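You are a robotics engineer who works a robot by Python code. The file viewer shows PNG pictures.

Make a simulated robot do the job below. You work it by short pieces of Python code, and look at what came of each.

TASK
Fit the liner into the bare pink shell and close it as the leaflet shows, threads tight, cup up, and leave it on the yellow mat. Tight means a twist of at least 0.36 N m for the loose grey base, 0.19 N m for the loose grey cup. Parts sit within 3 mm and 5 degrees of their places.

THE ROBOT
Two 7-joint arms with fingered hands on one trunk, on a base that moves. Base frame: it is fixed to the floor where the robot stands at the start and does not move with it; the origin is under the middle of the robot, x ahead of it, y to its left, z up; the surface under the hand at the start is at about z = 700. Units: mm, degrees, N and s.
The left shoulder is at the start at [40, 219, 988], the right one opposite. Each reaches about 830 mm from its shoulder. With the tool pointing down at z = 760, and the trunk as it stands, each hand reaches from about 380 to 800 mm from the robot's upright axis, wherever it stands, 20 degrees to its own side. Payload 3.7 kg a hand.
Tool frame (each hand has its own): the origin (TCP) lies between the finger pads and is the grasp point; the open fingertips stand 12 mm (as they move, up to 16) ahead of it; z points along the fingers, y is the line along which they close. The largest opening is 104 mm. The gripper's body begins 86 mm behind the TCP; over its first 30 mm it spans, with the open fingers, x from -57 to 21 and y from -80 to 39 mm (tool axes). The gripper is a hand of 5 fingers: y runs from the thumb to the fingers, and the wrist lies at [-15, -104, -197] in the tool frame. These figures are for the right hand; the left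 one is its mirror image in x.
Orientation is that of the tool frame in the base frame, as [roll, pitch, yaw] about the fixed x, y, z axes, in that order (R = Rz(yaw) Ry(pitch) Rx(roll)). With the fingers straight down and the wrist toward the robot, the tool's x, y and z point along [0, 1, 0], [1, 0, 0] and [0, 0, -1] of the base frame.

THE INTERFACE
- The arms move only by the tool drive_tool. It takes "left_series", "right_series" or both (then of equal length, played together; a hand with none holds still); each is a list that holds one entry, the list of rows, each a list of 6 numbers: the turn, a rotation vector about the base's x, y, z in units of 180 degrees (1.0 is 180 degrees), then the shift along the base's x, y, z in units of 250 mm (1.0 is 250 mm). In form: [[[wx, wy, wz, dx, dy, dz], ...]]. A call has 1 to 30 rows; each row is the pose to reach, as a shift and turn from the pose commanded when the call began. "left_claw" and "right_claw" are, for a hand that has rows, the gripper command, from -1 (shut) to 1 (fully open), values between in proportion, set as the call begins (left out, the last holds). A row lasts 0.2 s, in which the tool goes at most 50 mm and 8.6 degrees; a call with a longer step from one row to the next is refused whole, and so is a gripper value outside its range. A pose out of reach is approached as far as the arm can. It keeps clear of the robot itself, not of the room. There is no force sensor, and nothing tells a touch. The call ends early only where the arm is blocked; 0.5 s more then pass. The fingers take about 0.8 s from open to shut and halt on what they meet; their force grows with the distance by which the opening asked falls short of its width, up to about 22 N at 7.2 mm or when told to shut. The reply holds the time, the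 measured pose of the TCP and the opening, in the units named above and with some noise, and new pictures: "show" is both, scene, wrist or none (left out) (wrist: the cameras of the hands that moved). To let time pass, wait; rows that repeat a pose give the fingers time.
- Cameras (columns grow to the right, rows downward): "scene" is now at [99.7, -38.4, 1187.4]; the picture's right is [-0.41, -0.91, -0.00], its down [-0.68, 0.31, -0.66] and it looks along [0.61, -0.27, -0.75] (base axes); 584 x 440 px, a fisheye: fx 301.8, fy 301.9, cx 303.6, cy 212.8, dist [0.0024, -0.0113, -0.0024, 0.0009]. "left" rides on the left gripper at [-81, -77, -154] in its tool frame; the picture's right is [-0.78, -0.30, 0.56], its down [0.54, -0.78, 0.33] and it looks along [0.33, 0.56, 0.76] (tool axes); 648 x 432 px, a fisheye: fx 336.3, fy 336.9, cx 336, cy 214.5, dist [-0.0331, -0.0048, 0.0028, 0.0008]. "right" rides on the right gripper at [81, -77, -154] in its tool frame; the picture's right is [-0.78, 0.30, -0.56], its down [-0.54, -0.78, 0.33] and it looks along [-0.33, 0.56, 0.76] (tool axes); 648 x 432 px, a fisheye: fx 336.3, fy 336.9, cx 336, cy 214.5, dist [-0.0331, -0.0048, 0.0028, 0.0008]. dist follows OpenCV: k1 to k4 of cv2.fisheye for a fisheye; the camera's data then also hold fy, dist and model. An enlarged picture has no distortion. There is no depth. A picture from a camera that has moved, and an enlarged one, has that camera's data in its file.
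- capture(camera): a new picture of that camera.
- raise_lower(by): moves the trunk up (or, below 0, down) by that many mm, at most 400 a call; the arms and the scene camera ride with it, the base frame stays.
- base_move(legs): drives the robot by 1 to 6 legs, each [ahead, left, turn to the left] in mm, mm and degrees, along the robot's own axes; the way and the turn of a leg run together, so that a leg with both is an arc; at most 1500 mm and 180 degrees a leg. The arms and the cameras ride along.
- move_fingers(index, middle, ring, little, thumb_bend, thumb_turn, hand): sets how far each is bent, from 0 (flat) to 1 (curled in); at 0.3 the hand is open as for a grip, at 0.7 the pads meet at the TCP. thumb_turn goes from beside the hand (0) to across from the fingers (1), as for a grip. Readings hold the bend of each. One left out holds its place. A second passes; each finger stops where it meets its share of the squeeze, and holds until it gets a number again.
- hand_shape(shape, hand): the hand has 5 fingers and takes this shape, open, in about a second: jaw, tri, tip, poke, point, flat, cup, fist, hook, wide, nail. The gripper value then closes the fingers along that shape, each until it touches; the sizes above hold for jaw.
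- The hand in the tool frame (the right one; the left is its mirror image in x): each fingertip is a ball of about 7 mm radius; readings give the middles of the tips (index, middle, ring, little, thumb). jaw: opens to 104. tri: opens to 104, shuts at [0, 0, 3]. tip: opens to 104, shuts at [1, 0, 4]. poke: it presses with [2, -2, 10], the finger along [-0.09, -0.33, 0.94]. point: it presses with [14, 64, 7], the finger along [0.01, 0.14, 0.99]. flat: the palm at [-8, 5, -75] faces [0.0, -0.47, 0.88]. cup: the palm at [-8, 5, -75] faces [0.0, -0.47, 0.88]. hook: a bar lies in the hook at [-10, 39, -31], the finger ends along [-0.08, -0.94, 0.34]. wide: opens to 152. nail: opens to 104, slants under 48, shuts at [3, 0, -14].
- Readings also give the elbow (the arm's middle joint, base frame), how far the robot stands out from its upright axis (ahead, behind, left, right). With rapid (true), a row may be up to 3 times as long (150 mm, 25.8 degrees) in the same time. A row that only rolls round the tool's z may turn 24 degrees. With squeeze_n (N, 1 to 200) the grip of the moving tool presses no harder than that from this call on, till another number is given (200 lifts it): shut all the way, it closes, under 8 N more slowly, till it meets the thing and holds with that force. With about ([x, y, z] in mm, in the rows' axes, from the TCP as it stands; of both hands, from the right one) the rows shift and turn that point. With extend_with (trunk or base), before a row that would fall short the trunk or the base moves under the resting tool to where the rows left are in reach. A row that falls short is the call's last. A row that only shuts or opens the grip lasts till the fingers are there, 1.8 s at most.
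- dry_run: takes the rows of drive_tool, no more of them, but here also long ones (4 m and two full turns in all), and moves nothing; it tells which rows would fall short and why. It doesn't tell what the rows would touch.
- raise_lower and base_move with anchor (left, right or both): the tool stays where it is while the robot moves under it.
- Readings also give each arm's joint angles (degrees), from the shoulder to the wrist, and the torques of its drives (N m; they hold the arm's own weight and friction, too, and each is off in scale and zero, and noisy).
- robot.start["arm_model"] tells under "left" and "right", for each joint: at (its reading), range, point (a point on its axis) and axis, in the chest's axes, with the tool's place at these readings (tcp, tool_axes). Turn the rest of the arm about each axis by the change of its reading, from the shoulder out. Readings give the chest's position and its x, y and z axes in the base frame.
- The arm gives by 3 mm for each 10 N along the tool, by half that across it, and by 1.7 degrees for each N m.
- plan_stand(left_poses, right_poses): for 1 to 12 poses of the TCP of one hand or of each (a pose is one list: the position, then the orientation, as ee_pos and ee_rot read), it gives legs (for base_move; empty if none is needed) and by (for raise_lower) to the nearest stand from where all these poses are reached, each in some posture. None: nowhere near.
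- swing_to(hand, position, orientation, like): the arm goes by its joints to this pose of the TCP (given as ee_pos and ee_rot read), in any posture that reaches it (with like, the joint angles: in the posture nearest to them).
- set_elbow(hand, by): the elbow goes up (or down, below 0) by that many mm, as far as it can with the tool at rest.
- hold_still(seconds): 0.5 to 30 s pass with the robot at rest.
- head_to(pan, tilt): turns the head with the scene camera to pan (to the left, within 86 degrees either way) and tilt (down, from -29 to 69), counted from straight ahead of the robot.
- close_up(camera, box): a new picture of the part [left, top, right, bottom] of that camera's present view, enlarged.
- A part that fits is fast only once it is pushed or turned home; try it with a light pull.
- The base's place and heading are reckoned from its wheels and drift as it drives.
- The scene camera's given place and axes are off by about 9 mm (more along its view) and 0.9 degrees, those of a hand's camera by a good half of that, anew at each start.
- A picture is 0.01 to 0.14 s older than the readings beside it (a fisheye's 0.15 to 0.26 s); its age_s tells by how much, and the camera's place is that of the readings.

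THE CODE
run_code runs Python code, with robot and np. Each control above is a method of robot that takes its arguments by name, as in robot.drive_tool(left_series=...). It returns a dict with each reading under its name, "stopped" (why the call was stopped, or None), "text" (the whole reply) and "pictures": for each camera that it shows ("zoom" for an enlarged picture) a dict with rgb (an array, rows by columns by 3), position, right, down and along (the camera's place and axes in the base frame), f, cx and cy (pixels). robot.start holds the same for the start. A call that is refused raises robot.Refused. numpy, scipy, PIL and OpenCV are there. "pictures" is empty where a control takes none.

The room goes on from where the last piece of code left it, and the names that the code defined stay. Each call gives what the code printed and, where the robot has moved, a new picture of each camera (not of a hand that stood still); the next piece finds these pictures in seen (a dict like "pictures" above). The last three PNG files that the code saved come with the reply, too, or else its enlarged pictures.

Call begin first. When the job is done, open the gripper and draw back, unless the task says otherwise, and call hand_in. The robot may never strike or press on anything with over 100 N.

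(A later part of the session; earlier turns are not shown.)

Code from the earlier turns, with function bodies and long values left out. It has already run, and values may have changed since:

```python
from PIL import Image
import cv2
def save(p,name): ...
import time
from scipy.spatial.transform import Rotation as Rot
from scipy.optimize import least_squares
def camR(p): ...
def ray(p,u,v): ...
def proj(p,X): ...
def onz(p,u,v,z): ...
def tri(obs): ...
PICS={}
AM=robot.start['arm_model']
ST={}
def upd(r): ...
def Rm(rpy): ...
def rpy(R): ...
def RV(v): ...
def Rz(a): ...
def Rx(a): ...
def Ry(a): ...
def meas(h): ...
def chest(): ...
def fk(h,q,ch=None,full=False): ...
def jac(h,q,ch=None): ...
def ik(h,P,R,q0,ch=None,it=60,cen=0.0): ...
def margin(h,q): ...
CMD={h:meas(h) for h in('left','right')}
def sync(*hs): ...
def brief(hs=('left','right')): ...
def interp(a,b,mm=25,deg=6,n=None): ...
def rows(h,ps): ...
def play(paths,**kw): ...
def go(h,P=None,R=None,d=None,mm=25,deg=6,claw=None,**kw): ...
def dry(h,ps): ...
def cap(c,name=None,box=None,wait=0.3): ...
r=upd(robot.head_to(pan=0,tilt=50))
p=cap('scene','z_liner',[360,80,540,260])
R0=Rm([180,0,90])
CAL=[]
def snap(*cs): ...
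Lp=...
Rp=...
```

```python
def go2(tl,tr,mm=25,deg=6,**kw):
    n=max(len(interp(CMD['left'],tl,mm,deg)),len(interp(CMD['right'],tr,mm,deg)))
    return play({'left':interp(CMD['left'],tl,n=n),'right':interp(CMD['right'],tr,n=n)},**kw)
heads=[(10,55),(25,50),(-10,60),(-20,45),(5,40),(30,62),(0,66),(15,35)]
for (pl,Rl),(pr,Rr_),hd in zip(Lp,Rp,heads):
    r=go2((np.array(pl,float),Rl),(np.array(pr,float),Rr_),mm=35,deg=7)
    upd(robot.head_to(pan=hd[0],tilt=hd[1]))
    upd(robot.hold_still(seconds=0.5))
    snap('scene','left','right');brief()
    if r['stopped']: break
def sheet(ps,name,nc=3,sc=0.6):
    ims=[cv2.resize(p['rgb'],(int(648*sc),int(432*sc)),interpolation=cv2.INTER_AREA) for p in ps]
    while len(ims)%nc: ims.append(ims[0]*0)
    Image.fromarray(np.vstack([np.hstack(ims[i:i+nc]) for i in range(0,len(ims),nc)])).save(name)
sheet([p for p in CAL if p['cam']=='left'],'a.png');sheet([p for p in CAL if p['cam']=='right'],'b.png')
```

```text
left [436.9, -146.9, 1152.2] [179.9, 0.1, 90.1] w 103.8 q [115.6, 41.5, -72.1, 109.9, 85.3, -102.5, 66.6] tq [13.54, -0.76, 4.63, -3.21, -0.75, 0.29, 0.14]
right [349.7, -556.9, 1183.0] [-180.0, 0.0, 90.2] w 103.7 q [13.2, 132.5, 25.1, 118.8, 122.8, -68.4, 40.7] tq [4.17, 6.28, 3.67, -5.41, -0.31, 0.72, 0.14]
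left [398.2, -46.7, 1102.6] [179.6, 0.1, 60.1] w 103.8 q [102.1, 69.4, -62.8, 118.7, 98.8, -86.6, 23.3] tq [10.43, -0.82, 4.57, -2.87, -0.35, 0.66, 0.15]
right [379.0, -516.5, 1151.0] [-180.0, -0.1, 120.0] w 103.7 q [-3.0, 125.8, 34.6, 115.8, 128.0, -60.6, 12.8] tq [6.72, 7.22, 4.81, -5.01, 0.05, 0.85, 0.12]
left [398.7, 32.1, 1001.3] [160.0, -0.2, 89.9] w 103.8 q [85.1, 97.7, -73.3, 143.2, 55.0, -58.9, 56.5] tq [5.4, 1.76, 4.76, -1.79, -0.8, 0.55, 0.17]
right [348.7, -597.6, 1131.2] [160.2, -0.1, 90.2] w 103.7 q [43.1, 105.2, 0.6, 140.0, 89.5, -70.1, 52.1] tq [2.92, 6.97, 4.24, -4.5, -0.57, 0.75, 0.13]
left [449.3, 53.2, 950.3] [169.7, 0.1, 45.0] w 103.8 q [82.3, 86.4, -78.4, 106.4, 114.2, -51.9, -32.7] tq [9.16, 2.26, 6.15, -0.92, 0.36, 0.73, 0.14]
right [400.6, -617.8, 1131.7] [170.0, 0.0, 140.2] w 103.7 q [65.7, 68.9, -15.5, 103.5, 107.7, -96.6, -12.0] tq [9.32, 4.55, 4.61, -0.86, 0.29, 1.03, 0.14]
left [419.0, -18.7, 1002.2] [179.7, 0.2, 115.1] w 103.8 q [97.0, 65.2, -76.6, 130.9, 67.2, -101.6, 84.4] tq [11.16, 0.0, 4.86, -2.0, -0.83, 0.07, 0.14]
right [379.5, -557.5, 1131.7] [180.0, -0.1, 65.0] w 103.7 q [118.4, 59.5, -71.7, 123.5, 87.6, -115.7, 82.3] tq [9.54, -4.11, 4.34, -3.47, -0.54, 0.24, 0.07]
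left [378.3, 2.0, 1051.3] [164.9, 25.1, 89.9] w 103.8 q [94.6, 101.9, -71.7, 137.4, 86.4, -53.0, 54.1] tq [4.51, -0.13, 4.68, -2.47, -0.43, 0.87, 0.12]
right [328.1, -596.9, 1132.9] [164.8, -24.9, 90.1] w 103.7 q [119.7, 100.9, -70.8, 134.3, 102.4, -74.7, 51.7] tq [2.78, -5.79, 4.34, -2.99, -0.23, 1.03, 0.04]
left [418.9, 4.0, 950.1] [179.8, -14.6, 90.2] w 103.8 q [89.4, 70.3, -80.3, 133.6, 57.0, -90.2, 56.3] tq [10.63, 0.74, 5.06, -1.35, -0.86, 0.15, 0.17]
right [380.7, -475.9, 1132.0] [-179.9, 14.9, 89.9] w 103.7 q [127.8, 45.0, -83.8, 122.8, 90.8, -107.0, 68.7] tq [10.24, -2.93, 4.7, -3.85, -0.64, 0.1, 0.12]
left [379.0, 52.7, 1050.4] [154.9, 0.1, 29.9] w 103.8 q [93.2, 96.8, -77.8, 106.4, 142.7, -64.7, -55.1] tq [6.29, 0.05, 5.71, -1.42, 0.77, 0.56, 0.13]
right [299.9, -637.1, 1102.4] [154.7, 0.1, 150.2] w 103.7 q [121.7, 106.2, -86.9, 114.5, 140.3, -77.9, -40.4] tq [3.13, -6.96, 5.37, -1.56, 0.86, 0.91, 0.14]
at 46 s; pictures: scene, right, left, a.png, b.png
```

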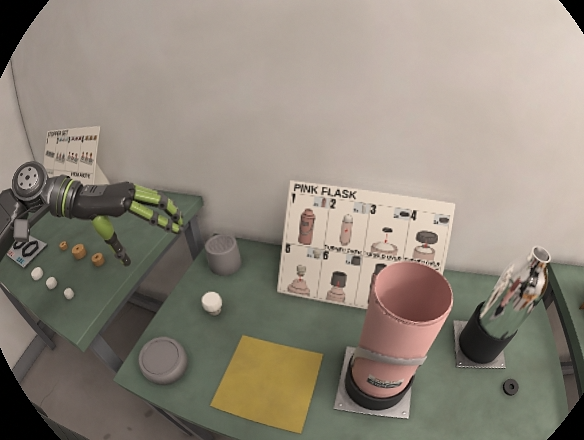

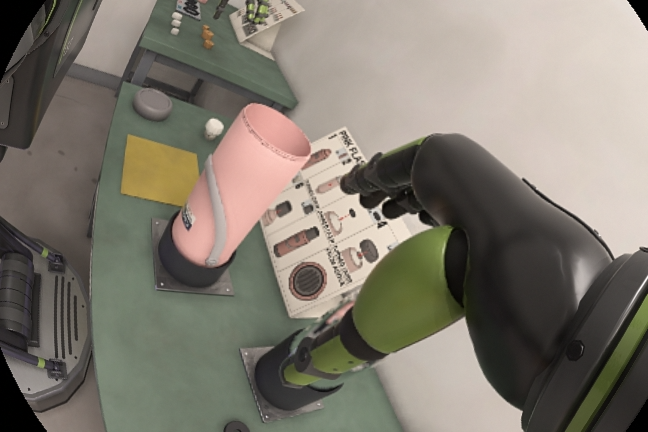

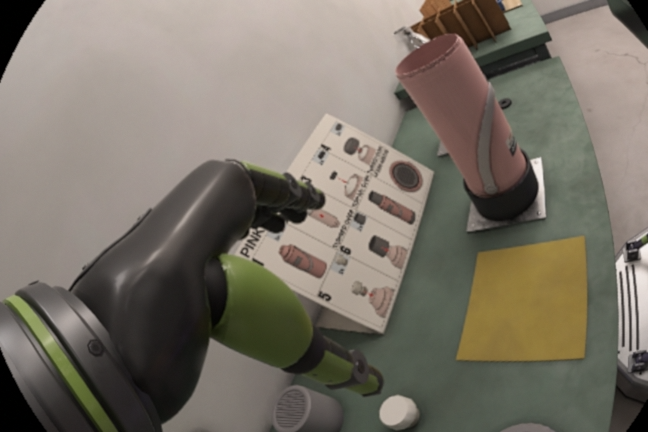

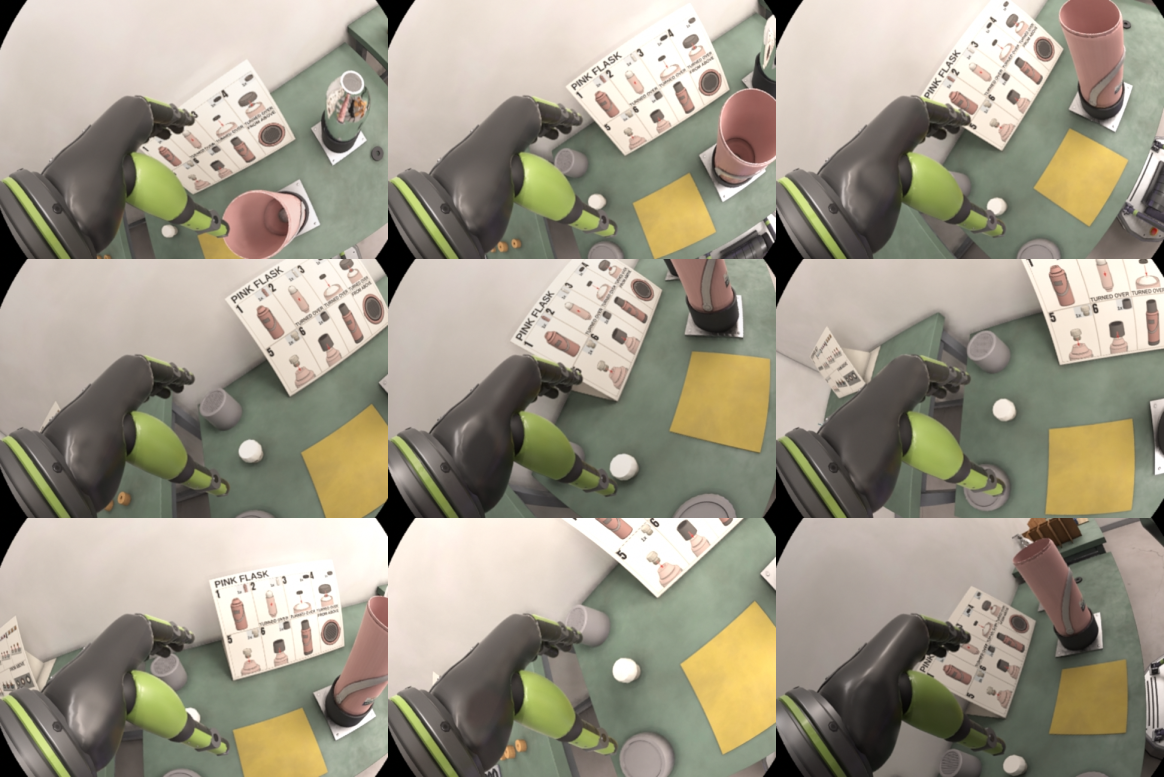

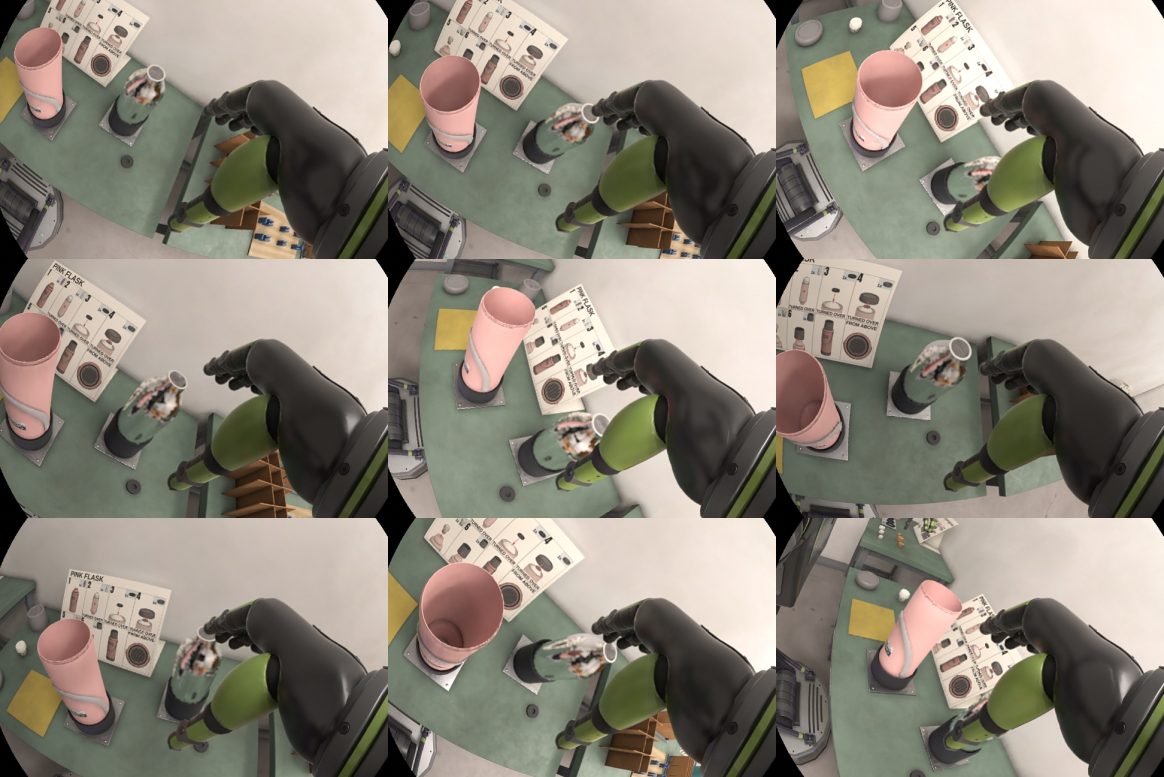

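```python
COR={c:np.zeros(6) for c in('scene','left','right')}
def fix(p,cor=None):
    c=(cor or COR)[p['cam']]
    R=camR(p); R2=R@cv2.Rodrigues(np.radians(c[3:6]))[0]
    q=dict(p); q['position']=p['position']+R@c[:3]; q['right'],q['down'],q['along']=R2.T
    return q
def patch(p,X,U,V,half,res):
    g=np.arange(-half,half+1e-6,res);a,b=np.meshgrid(g,g)
    uv=proj(p,X+a.reshape(-1,1)*U+b.reshape(-1,1)*V).astype(np.float32).reshape(len(g),len(g),2)
    ok=(uv[...,0].min()>=0)&(uv[...,1].min()>=0)&(uv[...,0].max()<p['rgb'].shape[1]-1)&(uv[...,1].max()<p['rgb'].shape[0]-1)
    return cv2.remap(p['rgb'],uv[...,0],uv[...,1],cv2.INTER_CUBIC),ok
s,l,rr=CAL[0],CAL[1],CAL[2]
TR,e1=tri([(s,377,97),(l,415,98),(rr,250,31)]);BL,e2=tri([(s,214,218),(l,319,323)]);BR,e3=tri([(l,493,231),(rr,177,146)])
print(TR,e1,BL,e2,BR,e3)
Ul=(BR-BL)/np.linalg.norm(BR-BL);Vl=(BR-TR);Vl-=Ul*(Vl@Ul);Hl=np.linalg.norm(Vl);Vl/=Hl
ims=[]
for i in (3,4,5,7,8,22):
    im,ok=patch(CAL[i],(BL+TR)/2,Ul,Vl,220,1.2);ims.append(im)
Image.fromarray(np.vstack([np.hstack(ims[:3]),np.hstack(ims[3:])])).save('a.png')
ims=[]
for i in (0,5,7):
    im,ok=patch(CAL[i],np.array([400,-330,700.]),np.array([0,-1,0.]),np.array([-1,0,0.]),450,2);ims.append(im)
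Image.fromarray(np.hstack(ims)).save('b.png')
```

```text
[ 756.68 -473.64  968.95] [4.63 7.72 5.82] [635.13 -31.29 666.04] [11.36 11.36] [ 605.29 -471.88  726.3 ] [1.46 1.46]
at 46 s; pictures: a.png, b.png
```

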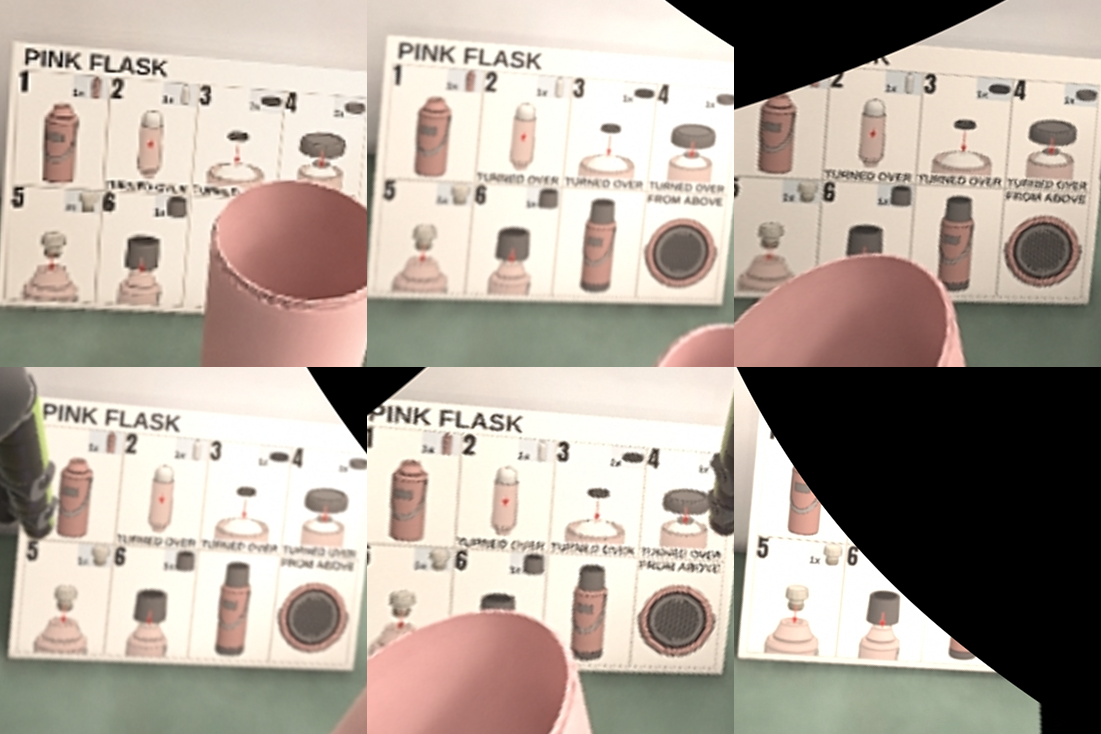

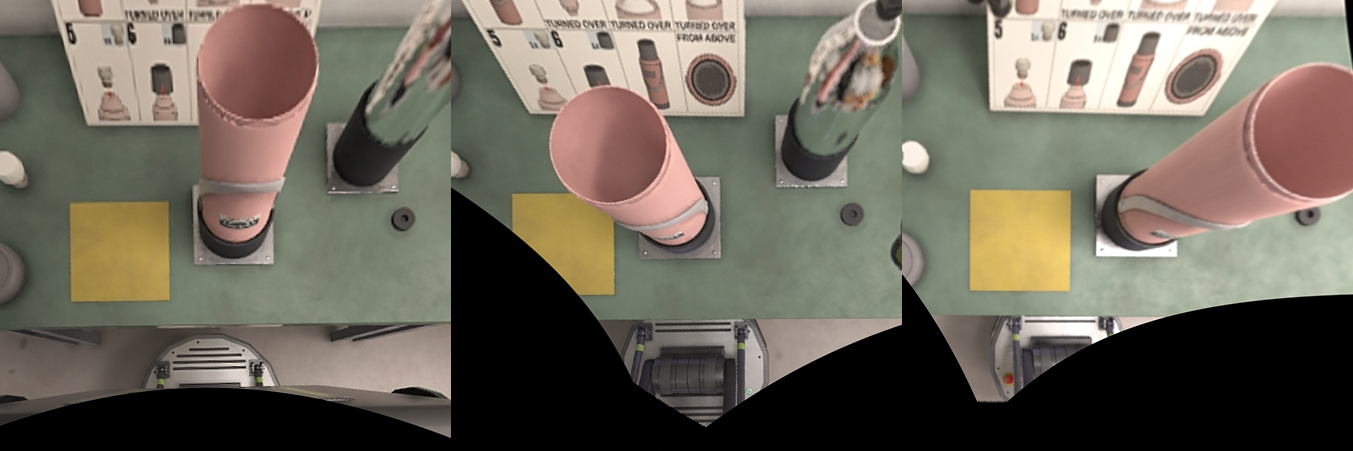

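```python
Ut=np.array([0,-1,0.]);Vt=np.array([-1,0,0.])
FE=[]
for (u,v) in [(71,203),(168,202),(170,300),(72,301),(403,219),(196,262),(271,262),(330,190),(396,190)]:
    FE.append(dict(X=np.array([400-(v-225)*2,-330-(u-225)*2,700.]),U=Ut,V=Vt,ref=0,half=26 if len(FE)<5 else 16))
C0=(BL+TR)/2
nl=np.cross([0,-1,0],[-130,0,-270]);nl=nl/np.linalg.norm(nl);Pl=np.array([618,-250,700.]);U2=np.array([0,-1,0.]);V2=np.array([-130,0,-270.]);V2/=np.linalg.norm(V2)
for (u,v) in [(435,125),(525,120),(425,245),(515,250),(600,235),(680,250),(610,140),(690,140),(440,55),(520,60),(480,190),(650,190),(390,280)]:
    X=C0+((u-367)*1.2-220)*Ul+(v*1.2-220)*Vl
    c=CAL[4]['position'];d=X-c;X=c+d*((Pl-c)@nl)/(d@nl)
    FE.append(dict(X=X,U=U2,V=V2,ref=4,half=34))
for f in FE: f['uv']=proj(CAL[f['ref']],f['X'])[0]
def feat(im):
    im=im.astype(np.float32);g=cv2.GaussianBlur(im,(0,0),1.2)
    return g[...,0]*0.6+g[...,1]*0.4
def match(search,thr):
    obs=[]
    for j,f in enumerate(FE):
        pr=fix(CAL[f['ref']]);d=ray(pr,*f['uv']);X=pr['position']+d*((f['X']-pr['position'])@d)
        T,ok=patch(pr,X,f['U'],f['V'],f['half'],1.0);T=feat(T)
        for i,p in enumerate(CAL):
            p=fix(p)
            im,ok=patch(p,X,f['U'],f['V'],f['half']+search,1.0)
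            m=cv2.matchTemplate(feat(im),T,cv2.TM_CCOEFF_NORMED)
            y,x=np.unravel_index(m.argmax(),m.shape)
            if m[y,x]<thr or min(x,y)==0 or max(x,y)==m.shape[0]-1: continue
            dx=0.5*(m[y,x-1]-m[y,x+1])/(m[y,x-1]-2*m[y,x]+m[y,x+1]);dy=0.5*(m[y-1,x]-m[y+1,x])/(m[y-1,x]-2*m[y,x]+m[y+1,x])
            Y=X+(x+dx-search)*f['U']+(y+dy-search)*f['V']
            if not patch(p,Y,f['U'],f['V'],f['half'],8.0)[1]: continue
            obs.append((i,j,proj(p,Y)[0]))
    return obs
names=['scene','left','right']
def BA(obs,fs=1.0):
    byi={}
    for i,j,uv in obs: byi.setdefault(i,[]).append((j,uv))
    def res(x):
        cor={n:x[6*k:6*k+6] for k,n in enumerate(names)};Xs=x[18:].reshape(-1,3);o=[]
        for i,l in byi.items():
            o.append((proj(fix(CAL[i],cor),Xs[[a for a,b in l]])-np.array([b for a,b in l])).ravel())
        o.append(x[:18]/np.tile([20,20,20,2,2,2],3));o.append((Xs-np.array([f['X'] for f in FE])).ravel()/200)
        return np.concatenate(o)
    x0=np.r_[np.concatenate([COR[n] for n in names]),np.array([f['X'] for f in FE]).ravel()]
    s=least_squares(res,x0,loss='soft_l1',f_scale=fs)
    for k,n in enumerate(names): COR[n]=s.x[6*k:6*k+6]
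    for f,X in zip(FE,s.x[18:].reshape(-1,3)): f['X']=X
    e=s.fun[:2*len(obs)];print(len(obs),'median',np.median(np.abs(e)),'90%',np.percentile(np.abs(e),90))
    k=0
    out={}
    for i,l in byi.items():
        ee=e[k:k+2*len(l)].reshape(-1,2);k+=2*len(l);out[i]=(CAL[i]['cam'],len(l),np.median(ee,0).round(2))
    return out
for se,th,fs in((36,0.85,1),(10,0.88,0.5),(5,0.9,0.3)):
    obs=match(se,th);o=BA(obs,fs)
print(COR)
for i in sorted(o):print(i,o[i])
for j,f in enumerate(FE):print(j,f['X'],sum(1 for a in obs if a[1]==j))
```

```text
393 median 0.16258582347676054 90% 0.49215446183781353
383 median 0.15605168773466715 90% 0.4689780147967326
376 median 0.14863413312943408 90% 0.4817599053609825
{'scene': array([ 2.85, -9.2 , -0.92,  0.32,  0.24,  1.09]), 'left': array([ 2.58, -4.83, -1.5 , -0.35,  0.29,  0.17]), 'right': array([ 1.39,  4.43,  5.34, -0.68,  0.37,  0.36])}
0 ('scene', 19, array([ 0.33, -0.23]))
1 ('left', 13, array([-0.26, -0.22]))
2 ('right', 8, array([-0.2 ,  0.41]))
3 ('scene', 18, array([0.  , 0.06]))
4 ('left', 16, array([-0.67, -0.12]))
5 ('right', 14, array([ 0.12, -0.27]))
6 ('scene', 17, array([0.04, 0.09]))
7 ('left', 17, array([-0.16,  0.4 ]))
8 ('right', 14, array([-0.71, -0.21]))
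9 ('scene', 17, array([-0.17,  0.03]))
10 ('left', 13, array([-0.05,  0.34]))
11 ('right', 10, array([-0.25,  0.04]))
12 ('scene', 18, array([-0.1 , -0.02]))
13 ('left', 15, array([ 0.32, -0.42]))
14 ('right', 14, array([-0.11,  0.12]))
15 ('scene', 18, array([0.02, 0.04]))
16 ('left', 8, array([0.44, 0.03]))
17 ('right', 10, array([ 0.03, -0.04]))
18 ('scene', 18, array([0.01, 0.01]))
19 ('left', 16, array([ 0.17, -0.04]))
20 ('right', 12, array([ 0.39, -0.28]))
21 ('scene', 16, array([-0.15, -0.05]))
22 ('left', 5, array([-0.24, -0.04]))
23 ('right', 8, array([0.2 , 0.44]))
24 ('scene', 17, array([ 0.08, -0.02]))
25 ('left', 15, array([0.32, 0.07]))
26 ('right', 10, array([0.33, 0.21]))
0 [463.79 -22.32 703.27] 22
1 [ 461.7  -218.49  702.37] 17
2 [ 262.73 -219.43  702.99] 16
3 [265.29 -20.77 702.78] 17
4 [ 415.49 -689.44  704.1 ] 17
5 [ 337.25 -273.18  705.95] 9
6 [ 335.25 -424.23  705.29] 17
7 [ 473.28 -542.07  710.13] 1
8 [ 471.76 -675.72  706.39] 12
9 [ 720.16 -121.34  881.07] 20
10 [ 723.51 -221.4   891.83] 20
11 [ 650.83 -119.82  759.97] 20
12 [ 646.64 -221.75  757.8 ] 21
13 [ 654.84 -320.21  776.74] 16
14 [ 644.85 -419.61  763.87] 15
15 [ 712.22 -322.26  876.95] 25
16 [ 712.07 -418.82  882.92] 21
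17 [ 759.37 -121.34  951.26] 16
18 [ 758.7  -210.32  951.95] 16
19 [ 682.32 -176.54  818.63] 23
20 [ 682.51 -375.53  826.55] 15
21 [630.89 -83.9  723.04] 20
at 46 s; pictures: none, as the robot has not moved
```

```python
def zoomat(c,X,size,name=None,wait=0.0):
    p=fix(cap(c,wait=wait));uv=proj(p,np.array(X,float))[0];dist=np.linalg.norm(np.array(X)-p['position'])
    hw=max(12,size/2/dist*p['f']);H,W=p['rgb'].shape[:2]
    box=[max(0,uv[0]-hw),max(0,uv[1]-hw),min(W,uv[0]+hw),min(H,uv[1]+hw)]
    z=fix(cap(c,box=box,wait=0))
    if name: PICS[name]=z
    return z
def circ(C,r,n=72,R=None):
    a=np.linspace(0,2*np.pi,n,endpoint=False);d=np.stack([np.cos(a),np.sin(a),0*a],1)
    if R is not None: d=d@R.T
    return np.array(C,float)+r*d
def over(p,sets,sc=1,cols=((0,255,255),(255,255,0),(255,0,0),(0,0,255),(255,0,255),(0,255,0))):
    im=cv2.resize(p['rgb'],None,fx=sc,fy=sc,interpolation=cv2.INTER_CUBIC) if sc!=1 else p['rgb'].copy()
    for k,s in enumerate(sets):
        for u,v in proj(p,s):
            if abs(u)<5e3 and abs(v)<5e3: cv2.circle(im,(int(round(((u+.5)*sc-.5)*8)),int(round(((v+.5)*sc-.5)*8))),7,cols[k%len(cols)],-1,cv2.LINE_AA,3)
    return im
def tile(ims,name,nc=2):
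    H=max(i.shape[0] for i in ims);W=max(i.shape[1] for i in ims)
    ims=[np.pad(i,((0,H-i.shape[0]),(0,W-i.shape[1]),(0,0))) for i in ims]
    while len(ims)%nc: ims.append(ims[0]*0)
    Image.fromarray(np.vstack([np.hstack(ims[i:i+nc]) for i in range(0,len(ims),nc)])).save(name)
def edgepts(p,X,Nn,rng,res=0.25,sign=0):
    # search in the picture along the projected normal; returns pixel positions and strength
    uv=proj(p,X);n=proj(p,X+Nn*0.5)-uv
    t=np.roll(uv,-1,0)-np.roll(uv,1,0);t/=np.linalg.norm(t,axis=1,keepdims=True)+1e-9
    m=np.stack([t[:,1],-t[:,0]],1);m*=np.sign((m*n).sum(1,keepdims=True)+1e-12)
    s=np.arange(-rng,rng+1e-6,res);G=(uv[:,None]+m[:,None]*s[None,:,None]).astype(np.float32)
    im=cv2.GaussianBlur(p['rgb'].astype(np.float32),(0,0),0.8)
    v=cv2.remap(im,G[...,0],G[...,1],cv2.INTER_LINEAR,borderMode=cv2.BORDER_REPLICATE)
    k=int(round(0.75/res));g=v[:,2*k:]-v[:,:-2*k]
    g=np.linalg.norm(g,axis=2) if sign==0 else np.maximum(0,sign*g.mean(2))*1.7
    i=g.argmax(1);return uv+m*s[k:-k][i][:,None],m,g.max(1)
def fitcirc(ps,C,r,free='xyzr',rng=(6,3,2),arcs=None,thr=8,R=None,sign=0,n=120):
    x=np.r_[C,r].astype(float);idx=['xyzr'.index(c) for c in free];ang=np.arange(n)*360/n
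    for rg in rng:
        D=[]
        for k,p in enumerate(ps):
            X=circ(x[:3],x[3],n,R);e,m,g=edgepts(p,X,(X-x[:3])/x[3],rg,sign=sign);ok=g>thr
            H,W=p['rgb'].shape[:2];ok&=(e[:,0]>2)&(e[:,1]>2)&(e[:,0]<W-3)&(e[:,1]<H-3)
            if arcs is not None:
                a=arcs[k] if isinstance(arcs,list) else arcs
                if a is not None:
                    d=p['position']-x[:3]
                    if R is not None: d=R.T@d
                    rel=(ang-np.degrees(np.arctan2(d[1],d[0]))-a[0])%360;ok&=rel<=(a[1]-a[0])
            D.append((p,e,m,ok))
        def res(y):
            z=x.copy();z[idx]=y;X=circ(z[:3],z[3],n,R)
            return np.concatenate([((proj(p,X)-e)*m).sum(1)[ok] for p,e,m,ok in D])
        s=least_squares(res,x[idx],loss='cauchy',f_scale=0.6);x[idx]=s.x
    return x,(len(s.fun),round(float(np.median(np.abs(s.fun))),2))
FC=[fix(p) for p in CAL]
print(tri([(FC[0],339,186),(FC[2],64,80),(FC[1],430,374)]))
print(tri([(FC[0],470,140),(FC[2],260,122),(FC[1],588,137)]))
zs=[zoomat('scene',[410,-348,1000],170,'sh_s'),zoomat('right',[410,-348,1000],170,'sh_r'),zoomat('left',[410,-348,1000],170,'sh_l'),zoomat('scene',[530,-610,870],380,'li_s')]
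tile([z['rgb'] for z in zs],'a.png')
```

```text
(array([ 413.8 , -351.34, 1014.16]), array([1.99, 1.52, 3.28]))
(array([ 527.28, -609.56, 1023.06]), array([1.1 , 0.51, 1.48]))
at 46 s; pictures: a.png
```

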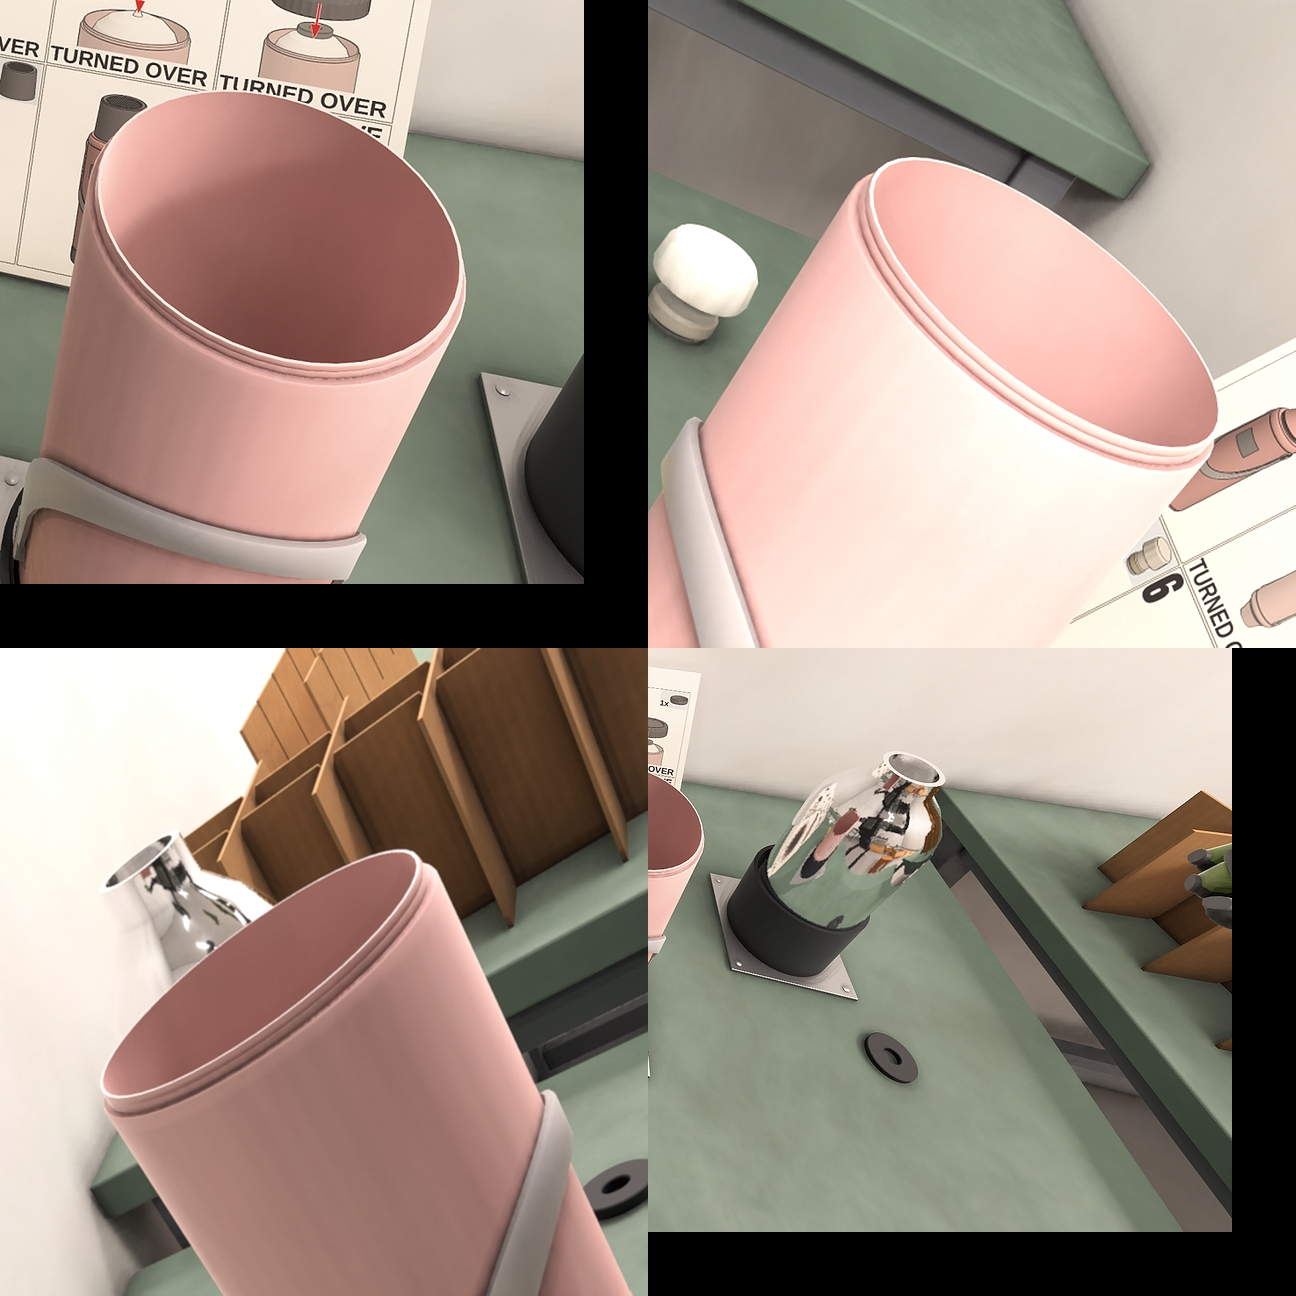

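```python
def fitpts(obs,C,r,free='xyzr'):
    x=np.r_[C,r].astype(float);idx=['xyzr'.index(c) for c in free]
    def res(y):
        z=x.copy();z[idx]=y;o=[]
        for p,pts in obs:
            uv=proj(p,circ(z[:3],z[3],1440))
            for q in pts:
                i=np.linalg.norm(uv-q,axis=1).argmin();t=uv[(i+1)%1440]-uv[i-1];t/=np.linalg.norm(t)
                o.append(t[0]*(q[1]-uv[i,1])-t[1]*(q[0]-uv[i,0]))
        return np.array(o)
    s=least_squares(res,x[idx],diff_step=1e-4);x[idx]=s.x
    return x,s.fun.round(1)
x,e=fitpts([(zs[0],[(97,195),(230,91),(462,270),(330,363),(160,300),(400,160)]),(zs[1],[(871-648,195),(915-648,158),(1217-648,412),(1165-648,445),(1000-648,365)]),(zs[2],[(104,1078-648),(130,1098-648),(418,860-648),(400,850-648),(280,1025-648)])],[413,-351,1014],52)
print(x,e);SH=x
lm=[FC[i] for i in (0,1,2,11,17,18,12)]
x2,e=fitcirc(lm,[527.3,-609.6,1023],22,rng=(3,2,1.5));print(x2,e)
ps=[FC[i] for i in (0,1,2,5,11,17)]
def crop(p,X,size,sc=4,sets=()):
    uv=proj(p,np.array(X,float))[0];im=over(p,sets,sc);h=size*sc//2;u,v=(uv*sc).astype(int)
    im=np.pad(im,((h,h),(h,h),(0,0)));return im[v:v+2*h,u:u+2*h]
for n in ('li_s',):
    z=PICS[n];print(onz(z,891-648,1055-648,707))
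tile([crop(p,[527,-609.6,880],190,2,[circ(x2[:3],x2[3],24),circ([527.3,-609.6,790],54,36),circ([527.3,-609.6,705],54,36),circ([527.3,-609.6,940],47,36)]) for p in ps],'a.png',3)
```

```text
[ 412.25 -348.72 1021.66   56.69] [-1.8 -1.9  6.3  0.7 -0.2 -0.6 -3.7  1.7  2.1 -4.  -5.6 -3.   3.5  1.5 -1.4  8.4]
[ 526.4  -609.71 1022.51   20.71] (720, 0.49)
[ 415.21 -688.96  707.  ]
at 46 s; pictures: a.png
```

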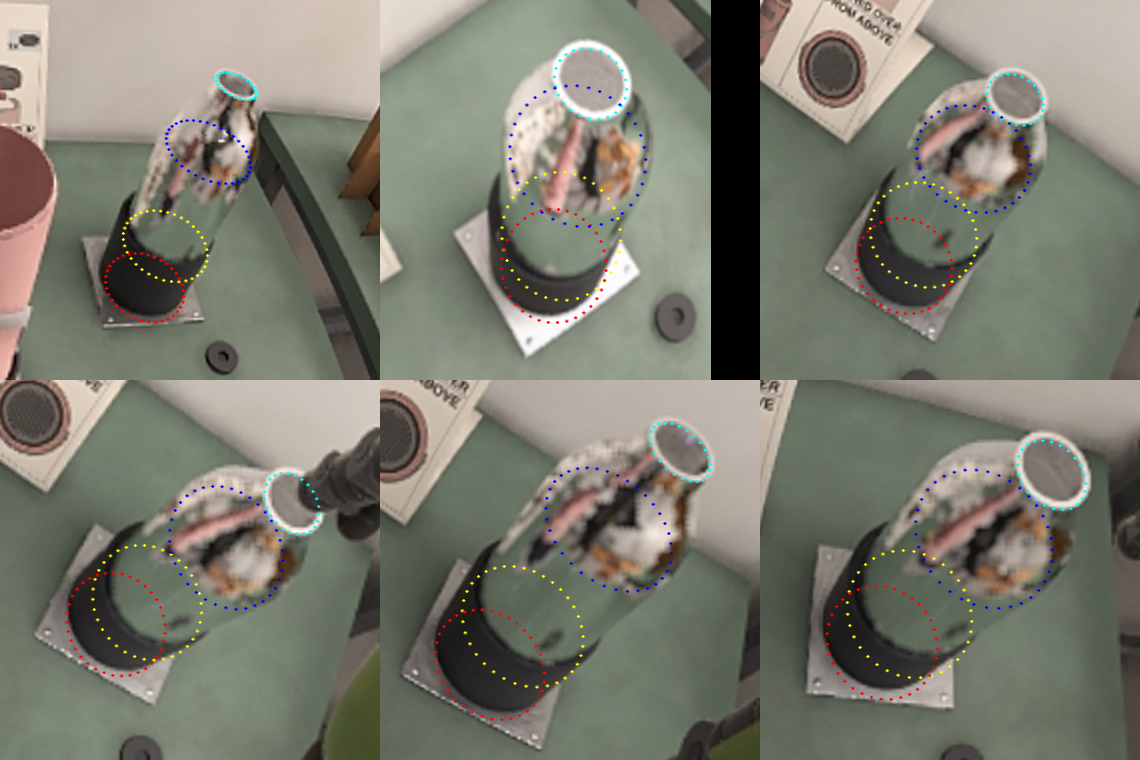

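```python
def Rt(a,b): return RV([a,b,0])
def ridgepts(p,X,Nn,rng,res=0.25,w=2.0):
    uv=proj(p,X)
    t=np.roll(uv,-1,0)-np.roll(uv,1,0);t/=np.linalg.norm(t,axis=1,keepdims=True)+1e-9
    m=np.stack([t[:,1],-t[:,0]],1)
    s=np.arange(-rng-w,rng+w+1e-6,res);G=(uv[:,None]+m[:,None]*s[None,:,None]).astype(np.float32)
    v=cv2.remap(cv2.GaussianBlur(p['rgb'][...,1].astype(np.float32),(0,0),0.7),G[...,0],G[...,1],cv2.INTER_LINEAR,borderMode=cv2.BORDER_REPLICATE)
    k=int(w/res);g=np.minimum(v[:,k:-k]-v[:,:-2*k],v[:,k:-k]-v[:,2*k:])
    i=g.argmax(1);return uv+m*s[k:-k][i][:,None],m,g.max(1)
def fitrim(ps,x,free=(0,1,2,3,4,5),rngs=(10,5,3),n=120,thr=5,fn=None):
    x=np.array(x,float);idx=list(free)
    for rg in rngs:
        D=[]
        for p in ps:
            X=circ(x[:3],x[3],n,Rt(*x[4:6]));e,m,g=(fn or ridgepts)(p,X,(X-x[:3])/x[3],rg);H,W=p['rgb'].shape[:2]
            D.append((p,e,m,(g>thr)&(e[:,0]>2)&(e[:,1]>2)&(e[:,0]<W-3)&(e[:,1]<H-3)))
        def res(y):
            z=x.copy();z[idx]=y;X=circ(z[:3],z[3],n,Rt(*z[4:6]))
            return np.concatenate([((proj(p,X)-e)*m).sum(1)[ok] for p,e,m,ok in D])
        s=least_squares(res,x[idx],loss='cauchy',f_scale=1.0);x[idx]=s.x
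    return x,(len(s.fun),round(float(np.median(np.abs(s.fun))),2))
x,e=fitrim(zs[:3],np.r_[SH,0,0]);print(x,e);SH6=x
def silh(p,pts,C,ax=(0,0,1)):
    ax=np.array(ax,float);o=[]
    for u,v in pts:
        d=ray(p,u,v);n=np.cross(d,ax);n/=np.linalg.norm(n);w=np.array(C,float)-p['position']
        t=np.linalg.lstsq(np.stack([d,-ax],1),w,rcond=None)[0]
        o.append((w@n,C[2]+t[1]*ax[2]))
    return np.array(o)
print(silh(zs[0],[(70,260),(48,420),(420,420),(365,530)],x[:3]))
print(silh(zs[1],[(820-648,225),(705-648,418),(1180-648,505),(1072-648,640)],x[:3]))
print(silh(zs[2],[(118,1140-648),(195,1290-648),(450,912-648),(538,1095-648)],x[:3]))
# look at the liner with the right camera from close by
r=go('right',[300,-560,1050],Rz(20)@Ry(-40)@R0);brief(['right'])
upd(robot.head_to(pan=-25,tilt=45));upd(robot.hold_still(seconds=0.5))
z1=zoomat('right',[527,-610,865],370,'li_r');z2=zoomat('scene',[527,-610,865],330,'li_s2')
tile([over(z,[circ(x[:3],x[3],60,Rt(*x[4:]))]) for z in zs[:2]]+[z1['rgb'],z2['rgb']],'a.png')
```

```text
[ 413.52 -349.72 1021.11   57.91    1.     -0.46] (277, 0.91)
[[ 60.95 970.55]
 [ 58.5  865.87]
 [-63.39 965.5 ]
 [-63.32 894.39]]
[[  62.74 1001.5 ]
 [  61.27  929.38]
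 [ -61.78  999.8 ]
 [ -63.25  940.81]]
[[  60.9  1003.49]
 [  66.98  938.64]
 [ -59.78 1000.53]
 [ -60.59  930.31]]
right [300.4, -583.8, 1069.5] [145.2, 1.0, 123.9] w 103.7 q [117.8, 124.7, -87.3, 143.9, 117.2, -47.1, -15.1] tq [-1.03, -5.23, 4.31, -1.96, 0.33, 1.3, 0.15]
at 50 s; pictures: scene, right, a.png
```

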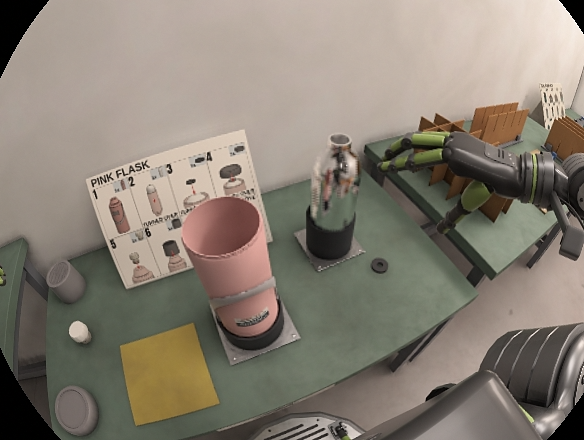

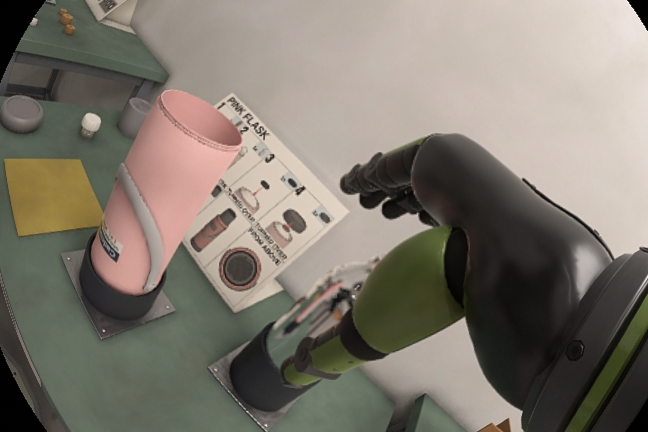

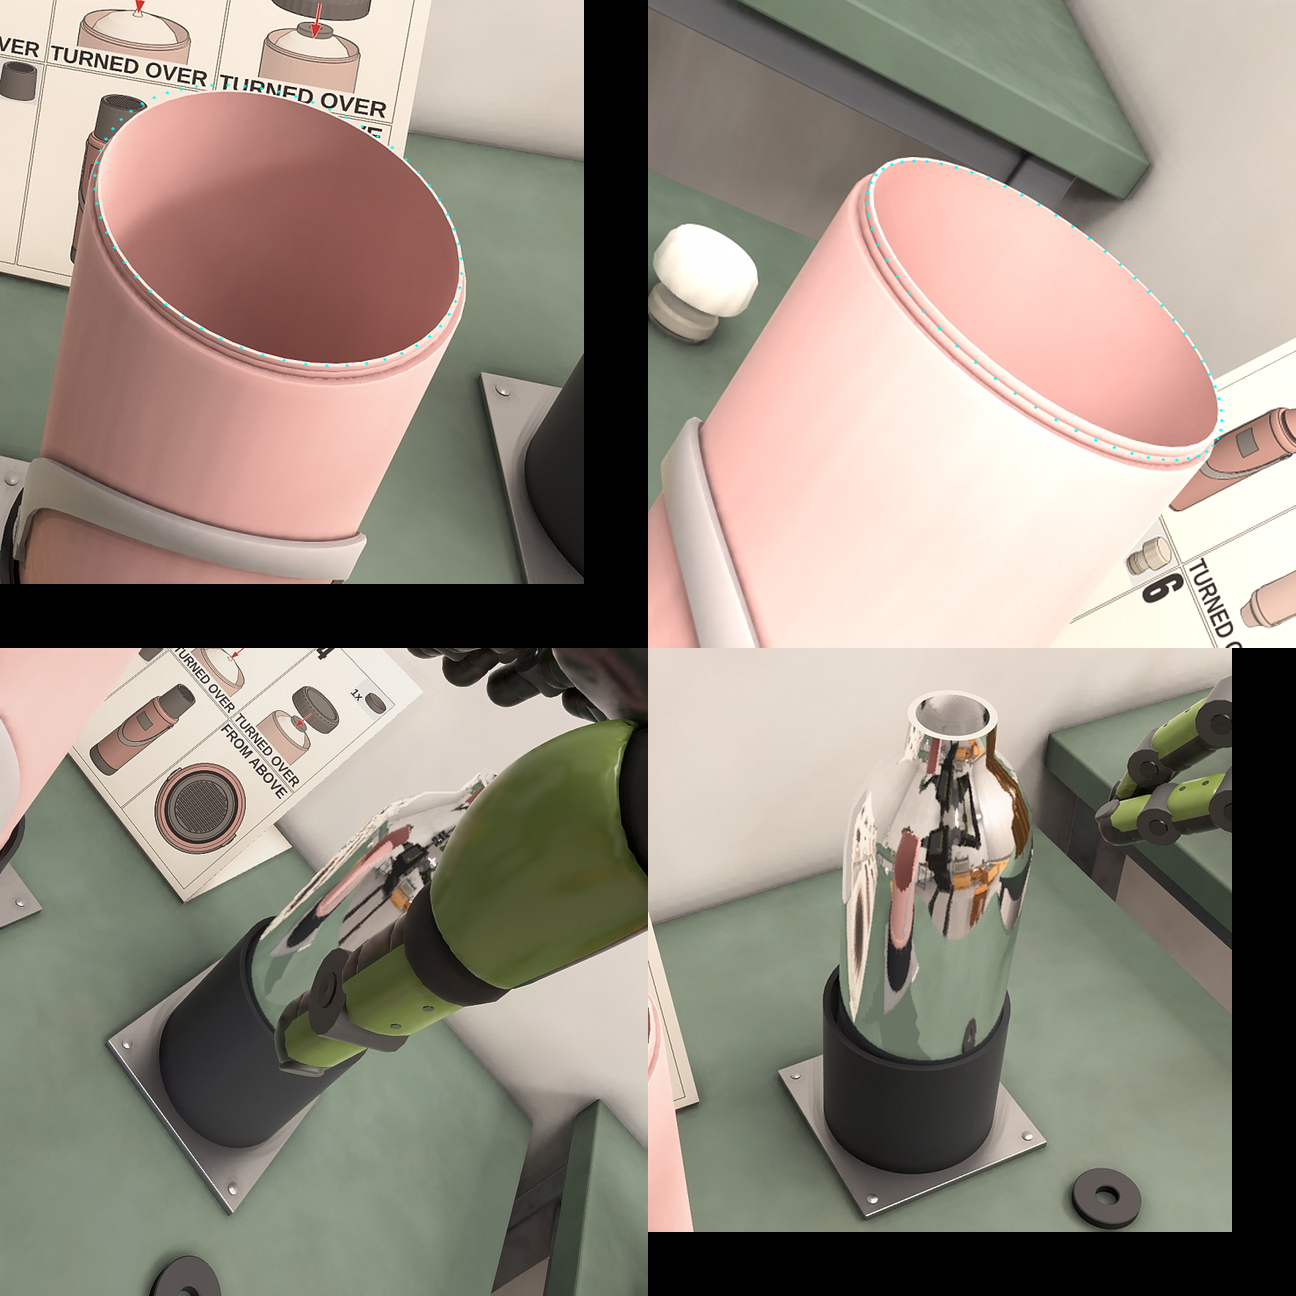

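```python
print(r['text'][:600]); print(r['stopped'])
def perr(h):
    p,R=meas(h);return p-CMD[h][0],np.degrees(Rot.from_matrix(R@CMD[h][1].T).as_rotvec())
def play(paths,tol=(12,5),ch=20,**kw):
    n=len(next(iter(paths.values())))
    for i in range(0,n,ch):
        a={h+'_series':rows(h,ps[i:i+ch]) for h,ps in paths.items()}
        r=upd(robot.drive_tool(**a,**kw))
        for h,ps in paths.items(): CMD[h]=ps[i:i+ch][-1]
        extra=[l for l in r['text'].split('\n') if l.split(':')[0] not in r]
        bad=any(np.linalg.norm(perr(h)[0])>tol[0] or np.linalg.norm(perr(h)[1])>tol[1] for h in paths)
        if extra: print('NOTE',extra)
        if r['stopped'] or bad or any('short' in l for l in extra):
            print('STOP',r['stopped'],[perr(h) for h in paths]); sync(*paths.keys()); r['bad']=True; return r
    r['bad']=False
    return r
sync('right')
best=[]
for z0 in (1020,1022,1024,1026):
  for r0 in (56,57,58):
    x,e=fitrim(zs[:3],[412.5,-349.5,z0,r0,0,0],rngs=(4,3,2,2));best.append((e,x))
for b in best:print(b)
x,e=fitrim([FC[i] for i in (0,2,3,5,6,8,9,11,12,14,15,19,20,23,26,25,7,1,4)],[412.5,-349.5,1022,57,0,0],rngs=(2,1.5,1));print(x,e)
LC=np.array([526.4,-609.7,1022.5])
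print('liner',silh(z2,[(838-648,900-648),(840-648,980-648),(1034-648,850-648),(1013-648,975-648),(845-648,820-648),(868-648,775-648),(1025-648,785-648),(905-648,735-648),(997-648,740-648)],LC))
print('holder',silh(z2,[(823-648,1000-648),(824-648,1110-648),(1010-648,1010-648),(996-648,1130-648)],LC))
print(fitpts([(z2,[(823-648,1000-648),(860-648,1057-648),(925-648,1071-648),(1000-648,1040-648)]),(z1,[(241,975-648),(265,1030-648),(255,927-648)])],[528,-608,790],58))
print(fitpts([(z2,[(830-648,1135-648),(910-648,1173-648),(985-648,1148-648)]),(z1,[(160,1060-648),(200,1135-648),(250,1147-648)])],[528,-608,706],58))
```

```text
time: 48.0
left_ee_pos: [378.6, 52.9, 1050.3]
left_ee_rot: [154.9, 0.1, 29.9]
left_width: 103.8
left_shape: jaw
left_bend: [0.3, 0.3, 0.3, 0.3, 0.3, 0.97]
left_fingertips: [[-5.3, 58.1, 3.5], [10.9, 58.9, 4.6], [28.4, 59.9, 0.1], [43.3, 57.2, -18.8], [-0.1, -59.1, 2.6]]
left_joint angles: [93.0, 96.9, -78.1, 106.5, 142.8, -64.5, -55.4]
left_joint torques: [6.39, 0.45, 5.83, -1.25, 0.73, 0.53, 0.17]
left_elbow: [20.9, 243.2, 1111.0]
right_ee_pos: [300.4, -583.8, 1069.5]
right_ee_rot: [145.2, 1.0, 123.9]
right_width: 103.7
right_shape: jaw
right_bend: [0.3, 0.3, 0.3, 0.3, 0.3, 0.97]
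right_finger
None
((243, 0.27), array([ 412.99, -350.66, 1020.47,   56.97,    0.22,   -0.21]))
((244, 0.26), array([ 412.99, -350.67, 1020.47,   56.97,    0.22,   -0.21]))
((239, 0.78), array([ 411.54, -349.42, 1020.94,   58.33,    0.8 ,   -0.38]))
((210, 0.53), array([ 412.88, -348.11, 1021.64,   57.31,    0.1 ,   -0.67]))
((210, 0.49), array([ 412.87, -348.17, 1021.64,   57.33,    0.12,   -0.7 ]))
((240, 0.66), array([ 413.86, -349.41, 1021.02,   58.31,    0.81,   -0.32]))
((168, 0.68), array([ 411.6 , -349.89, 1023.02,   56.09,    0.07,   -0.23]))
((182, 0.5), array([ 412.49, -349.63, 1022.63,   56.66,    0.18,    0.03]))
((172, 0.54), array([ 411.02, -349.11, 1023.03,   57.48,    0.5 ,    0.93]))
((176, 0.44), array([ 410.64, -349.68, 1023.31,   56.01,   -0.39,   -0.85]))
((115, 0.68), array([ 413.25, -349.7 , 1023.01,   57.42,   -0.37,   -0.53]))
((130, 0.69), array([ 413.39, -350.38, 1023.22,   57.85,   -0.44,   -0.46]))
[ 412.21 -349.83 1022.79   56.82   -0.37   -0.64] (1367, 0.53)
liner [[  54.87  902.89]
 [  53.33  838.75]
 [ -51.77  947.63]
 [ -51.11  854.25]
 [  51.35  958.82]
 [  39.58  986.99]
 [ -42.07  987.28]
 [  21.36 1010.87]
 [ -25.08 1011.39]]
holder [[ 63.87 822.56]
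 [ 63.68 714.77]
 [-52.63 824.92]
 [-56.13 708.42]]
(array([ 540.04, -612.2 ,  809.97,   60.42]), array([-0.4,  3.2,  1.8,  1.3, -2.2, -3.2, -1. ]))
(array([ 534.37, -608.98,  721.27,   64.49]), array([ 0.9,  1.4,  1.4, -3.5,  1. , -1.2]))
at 50 s; pictures: none, as the robot has not moved
```

```python
r=upd(robot.hand_shape(shape='wide',hand='right'));print(ST['right_width'],ST['right_bend'],ST['right_fingertips'])
def grip(h,c,n=2,**kw):
    return play({h:[CMD[h]]*n},**{h+'_claw':c},**kw)
upd(robot.head_to(pan=-50,tilt=30))
ims=[]
for c in (1,0.8,0.6,0.4,0.2,0.0,-0.5):
    r=grip('right',c,3);print(c,ST['right_width'],ST['right_bend'],ST['right_fingertips'])
    if c in(1,0.4):
        P,R=meas('right');z=zoomat('scene',P+R@[0,-10,-60],300,wait=0.4)
        ims.append(over(z,[P+np.array(ST['right_fingertips'])@R.T,[P],[P+R@[-8,5,-75]],P+circ([0,0,-8],52.5,60,Ry(90))@R.T]))
        z=fix(cap('right'));ims.append(over(z,[P+np.array(ST['right_fingertips'])@R.T,[P],[P+R@[-8,5,-75]],P+circ([0,0,-8],52.5,60,Ry(90))@R.T]))
r=grip('right',1,3)
tile(ims,'a.png')
```

```text
150.5 [0.15, 0.17, 0.17, 0.04, 0.0, 1.0] [[6.1, 81.0, -12.0], [-11.3, 80.7, -12.2], [-27.8, 79.1, -13.4], [-44.7, 73.9, -33.8], [-0.9, -83.1, -14.6]]
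1 152.3 [0.14, 0.16, 0.13, 0.0, 0.0, 1.0] [[5.6, 81.7, -14.6], [-11.0, 83.2, -12.7], [-28.0, 83.9, -17.0], [-46.6, 76.5, -37.3], [0.7, -83.6, -16.0]]
0.8 138.1 [0.21, 0.21, 0.19, 0.09, 0.0, 1.0] [[5.0, 74.5, -8.8], [-9.9, 75.5, -7.2], [-28.0, 76.1, -10.1], [-43.7, 72.2, -30.6], [-0.3, -77.0, -8.4]]
0.6 121.2 [0.26, 0.25, 0.24, 0.19, 0.0, 0.99] [[5.8, 67.1, -2.1], [-11.2, 67.7, -1.1], [-27.2, 69.4, -5.4], [-44.6, 66.1, -24.7], [-0.4, -67.3, -4.7]]
0.4 107.2 [0.3, 0.3, 0.29, 0.29, 0.35, 0.97] [[5.8, 60.0, 1.8], [-11.4, 60.0, 3.1], [-26.7, 60.7, -0.6], [-43.3, 57.7, -20.0], [0.0, -60.3, 1.0]]
0.2 92.4 [0.35, 0.35, 0.35, 0.36, 0.33, 0.98] [[6.0, 52.2, 3.9], [-11.2, 52.2, 3.7], [-27.4, 53.6, 0.6], [-42.9, 50.6, -15.8], [-1.0, -52.2, 3.8]]
0.0 77.2 [0.4, 0.41, 0.4, 0.4, 0.41, 0.99] [[5.9, 45.7, 4.4], [-11.0, 44.6, 3.9], [-27.4, 45.7, 0.0], [-42.7, 47.5, -14.3], [0.4, -46.0, 2.9]]
-0.5 39.0 [0.56, 0.55, 0.55, 0.55, 0.54, 1.0] [[6.3, 25.4, 3.8], [-11.1, 26.2, 4.4], [-26.8, 27.2, -0.1], [-43.2, 29.0, -12.2], [0.1, -27.3, 2.9]]
at 64 s; pictures: scene, right, a.png
```

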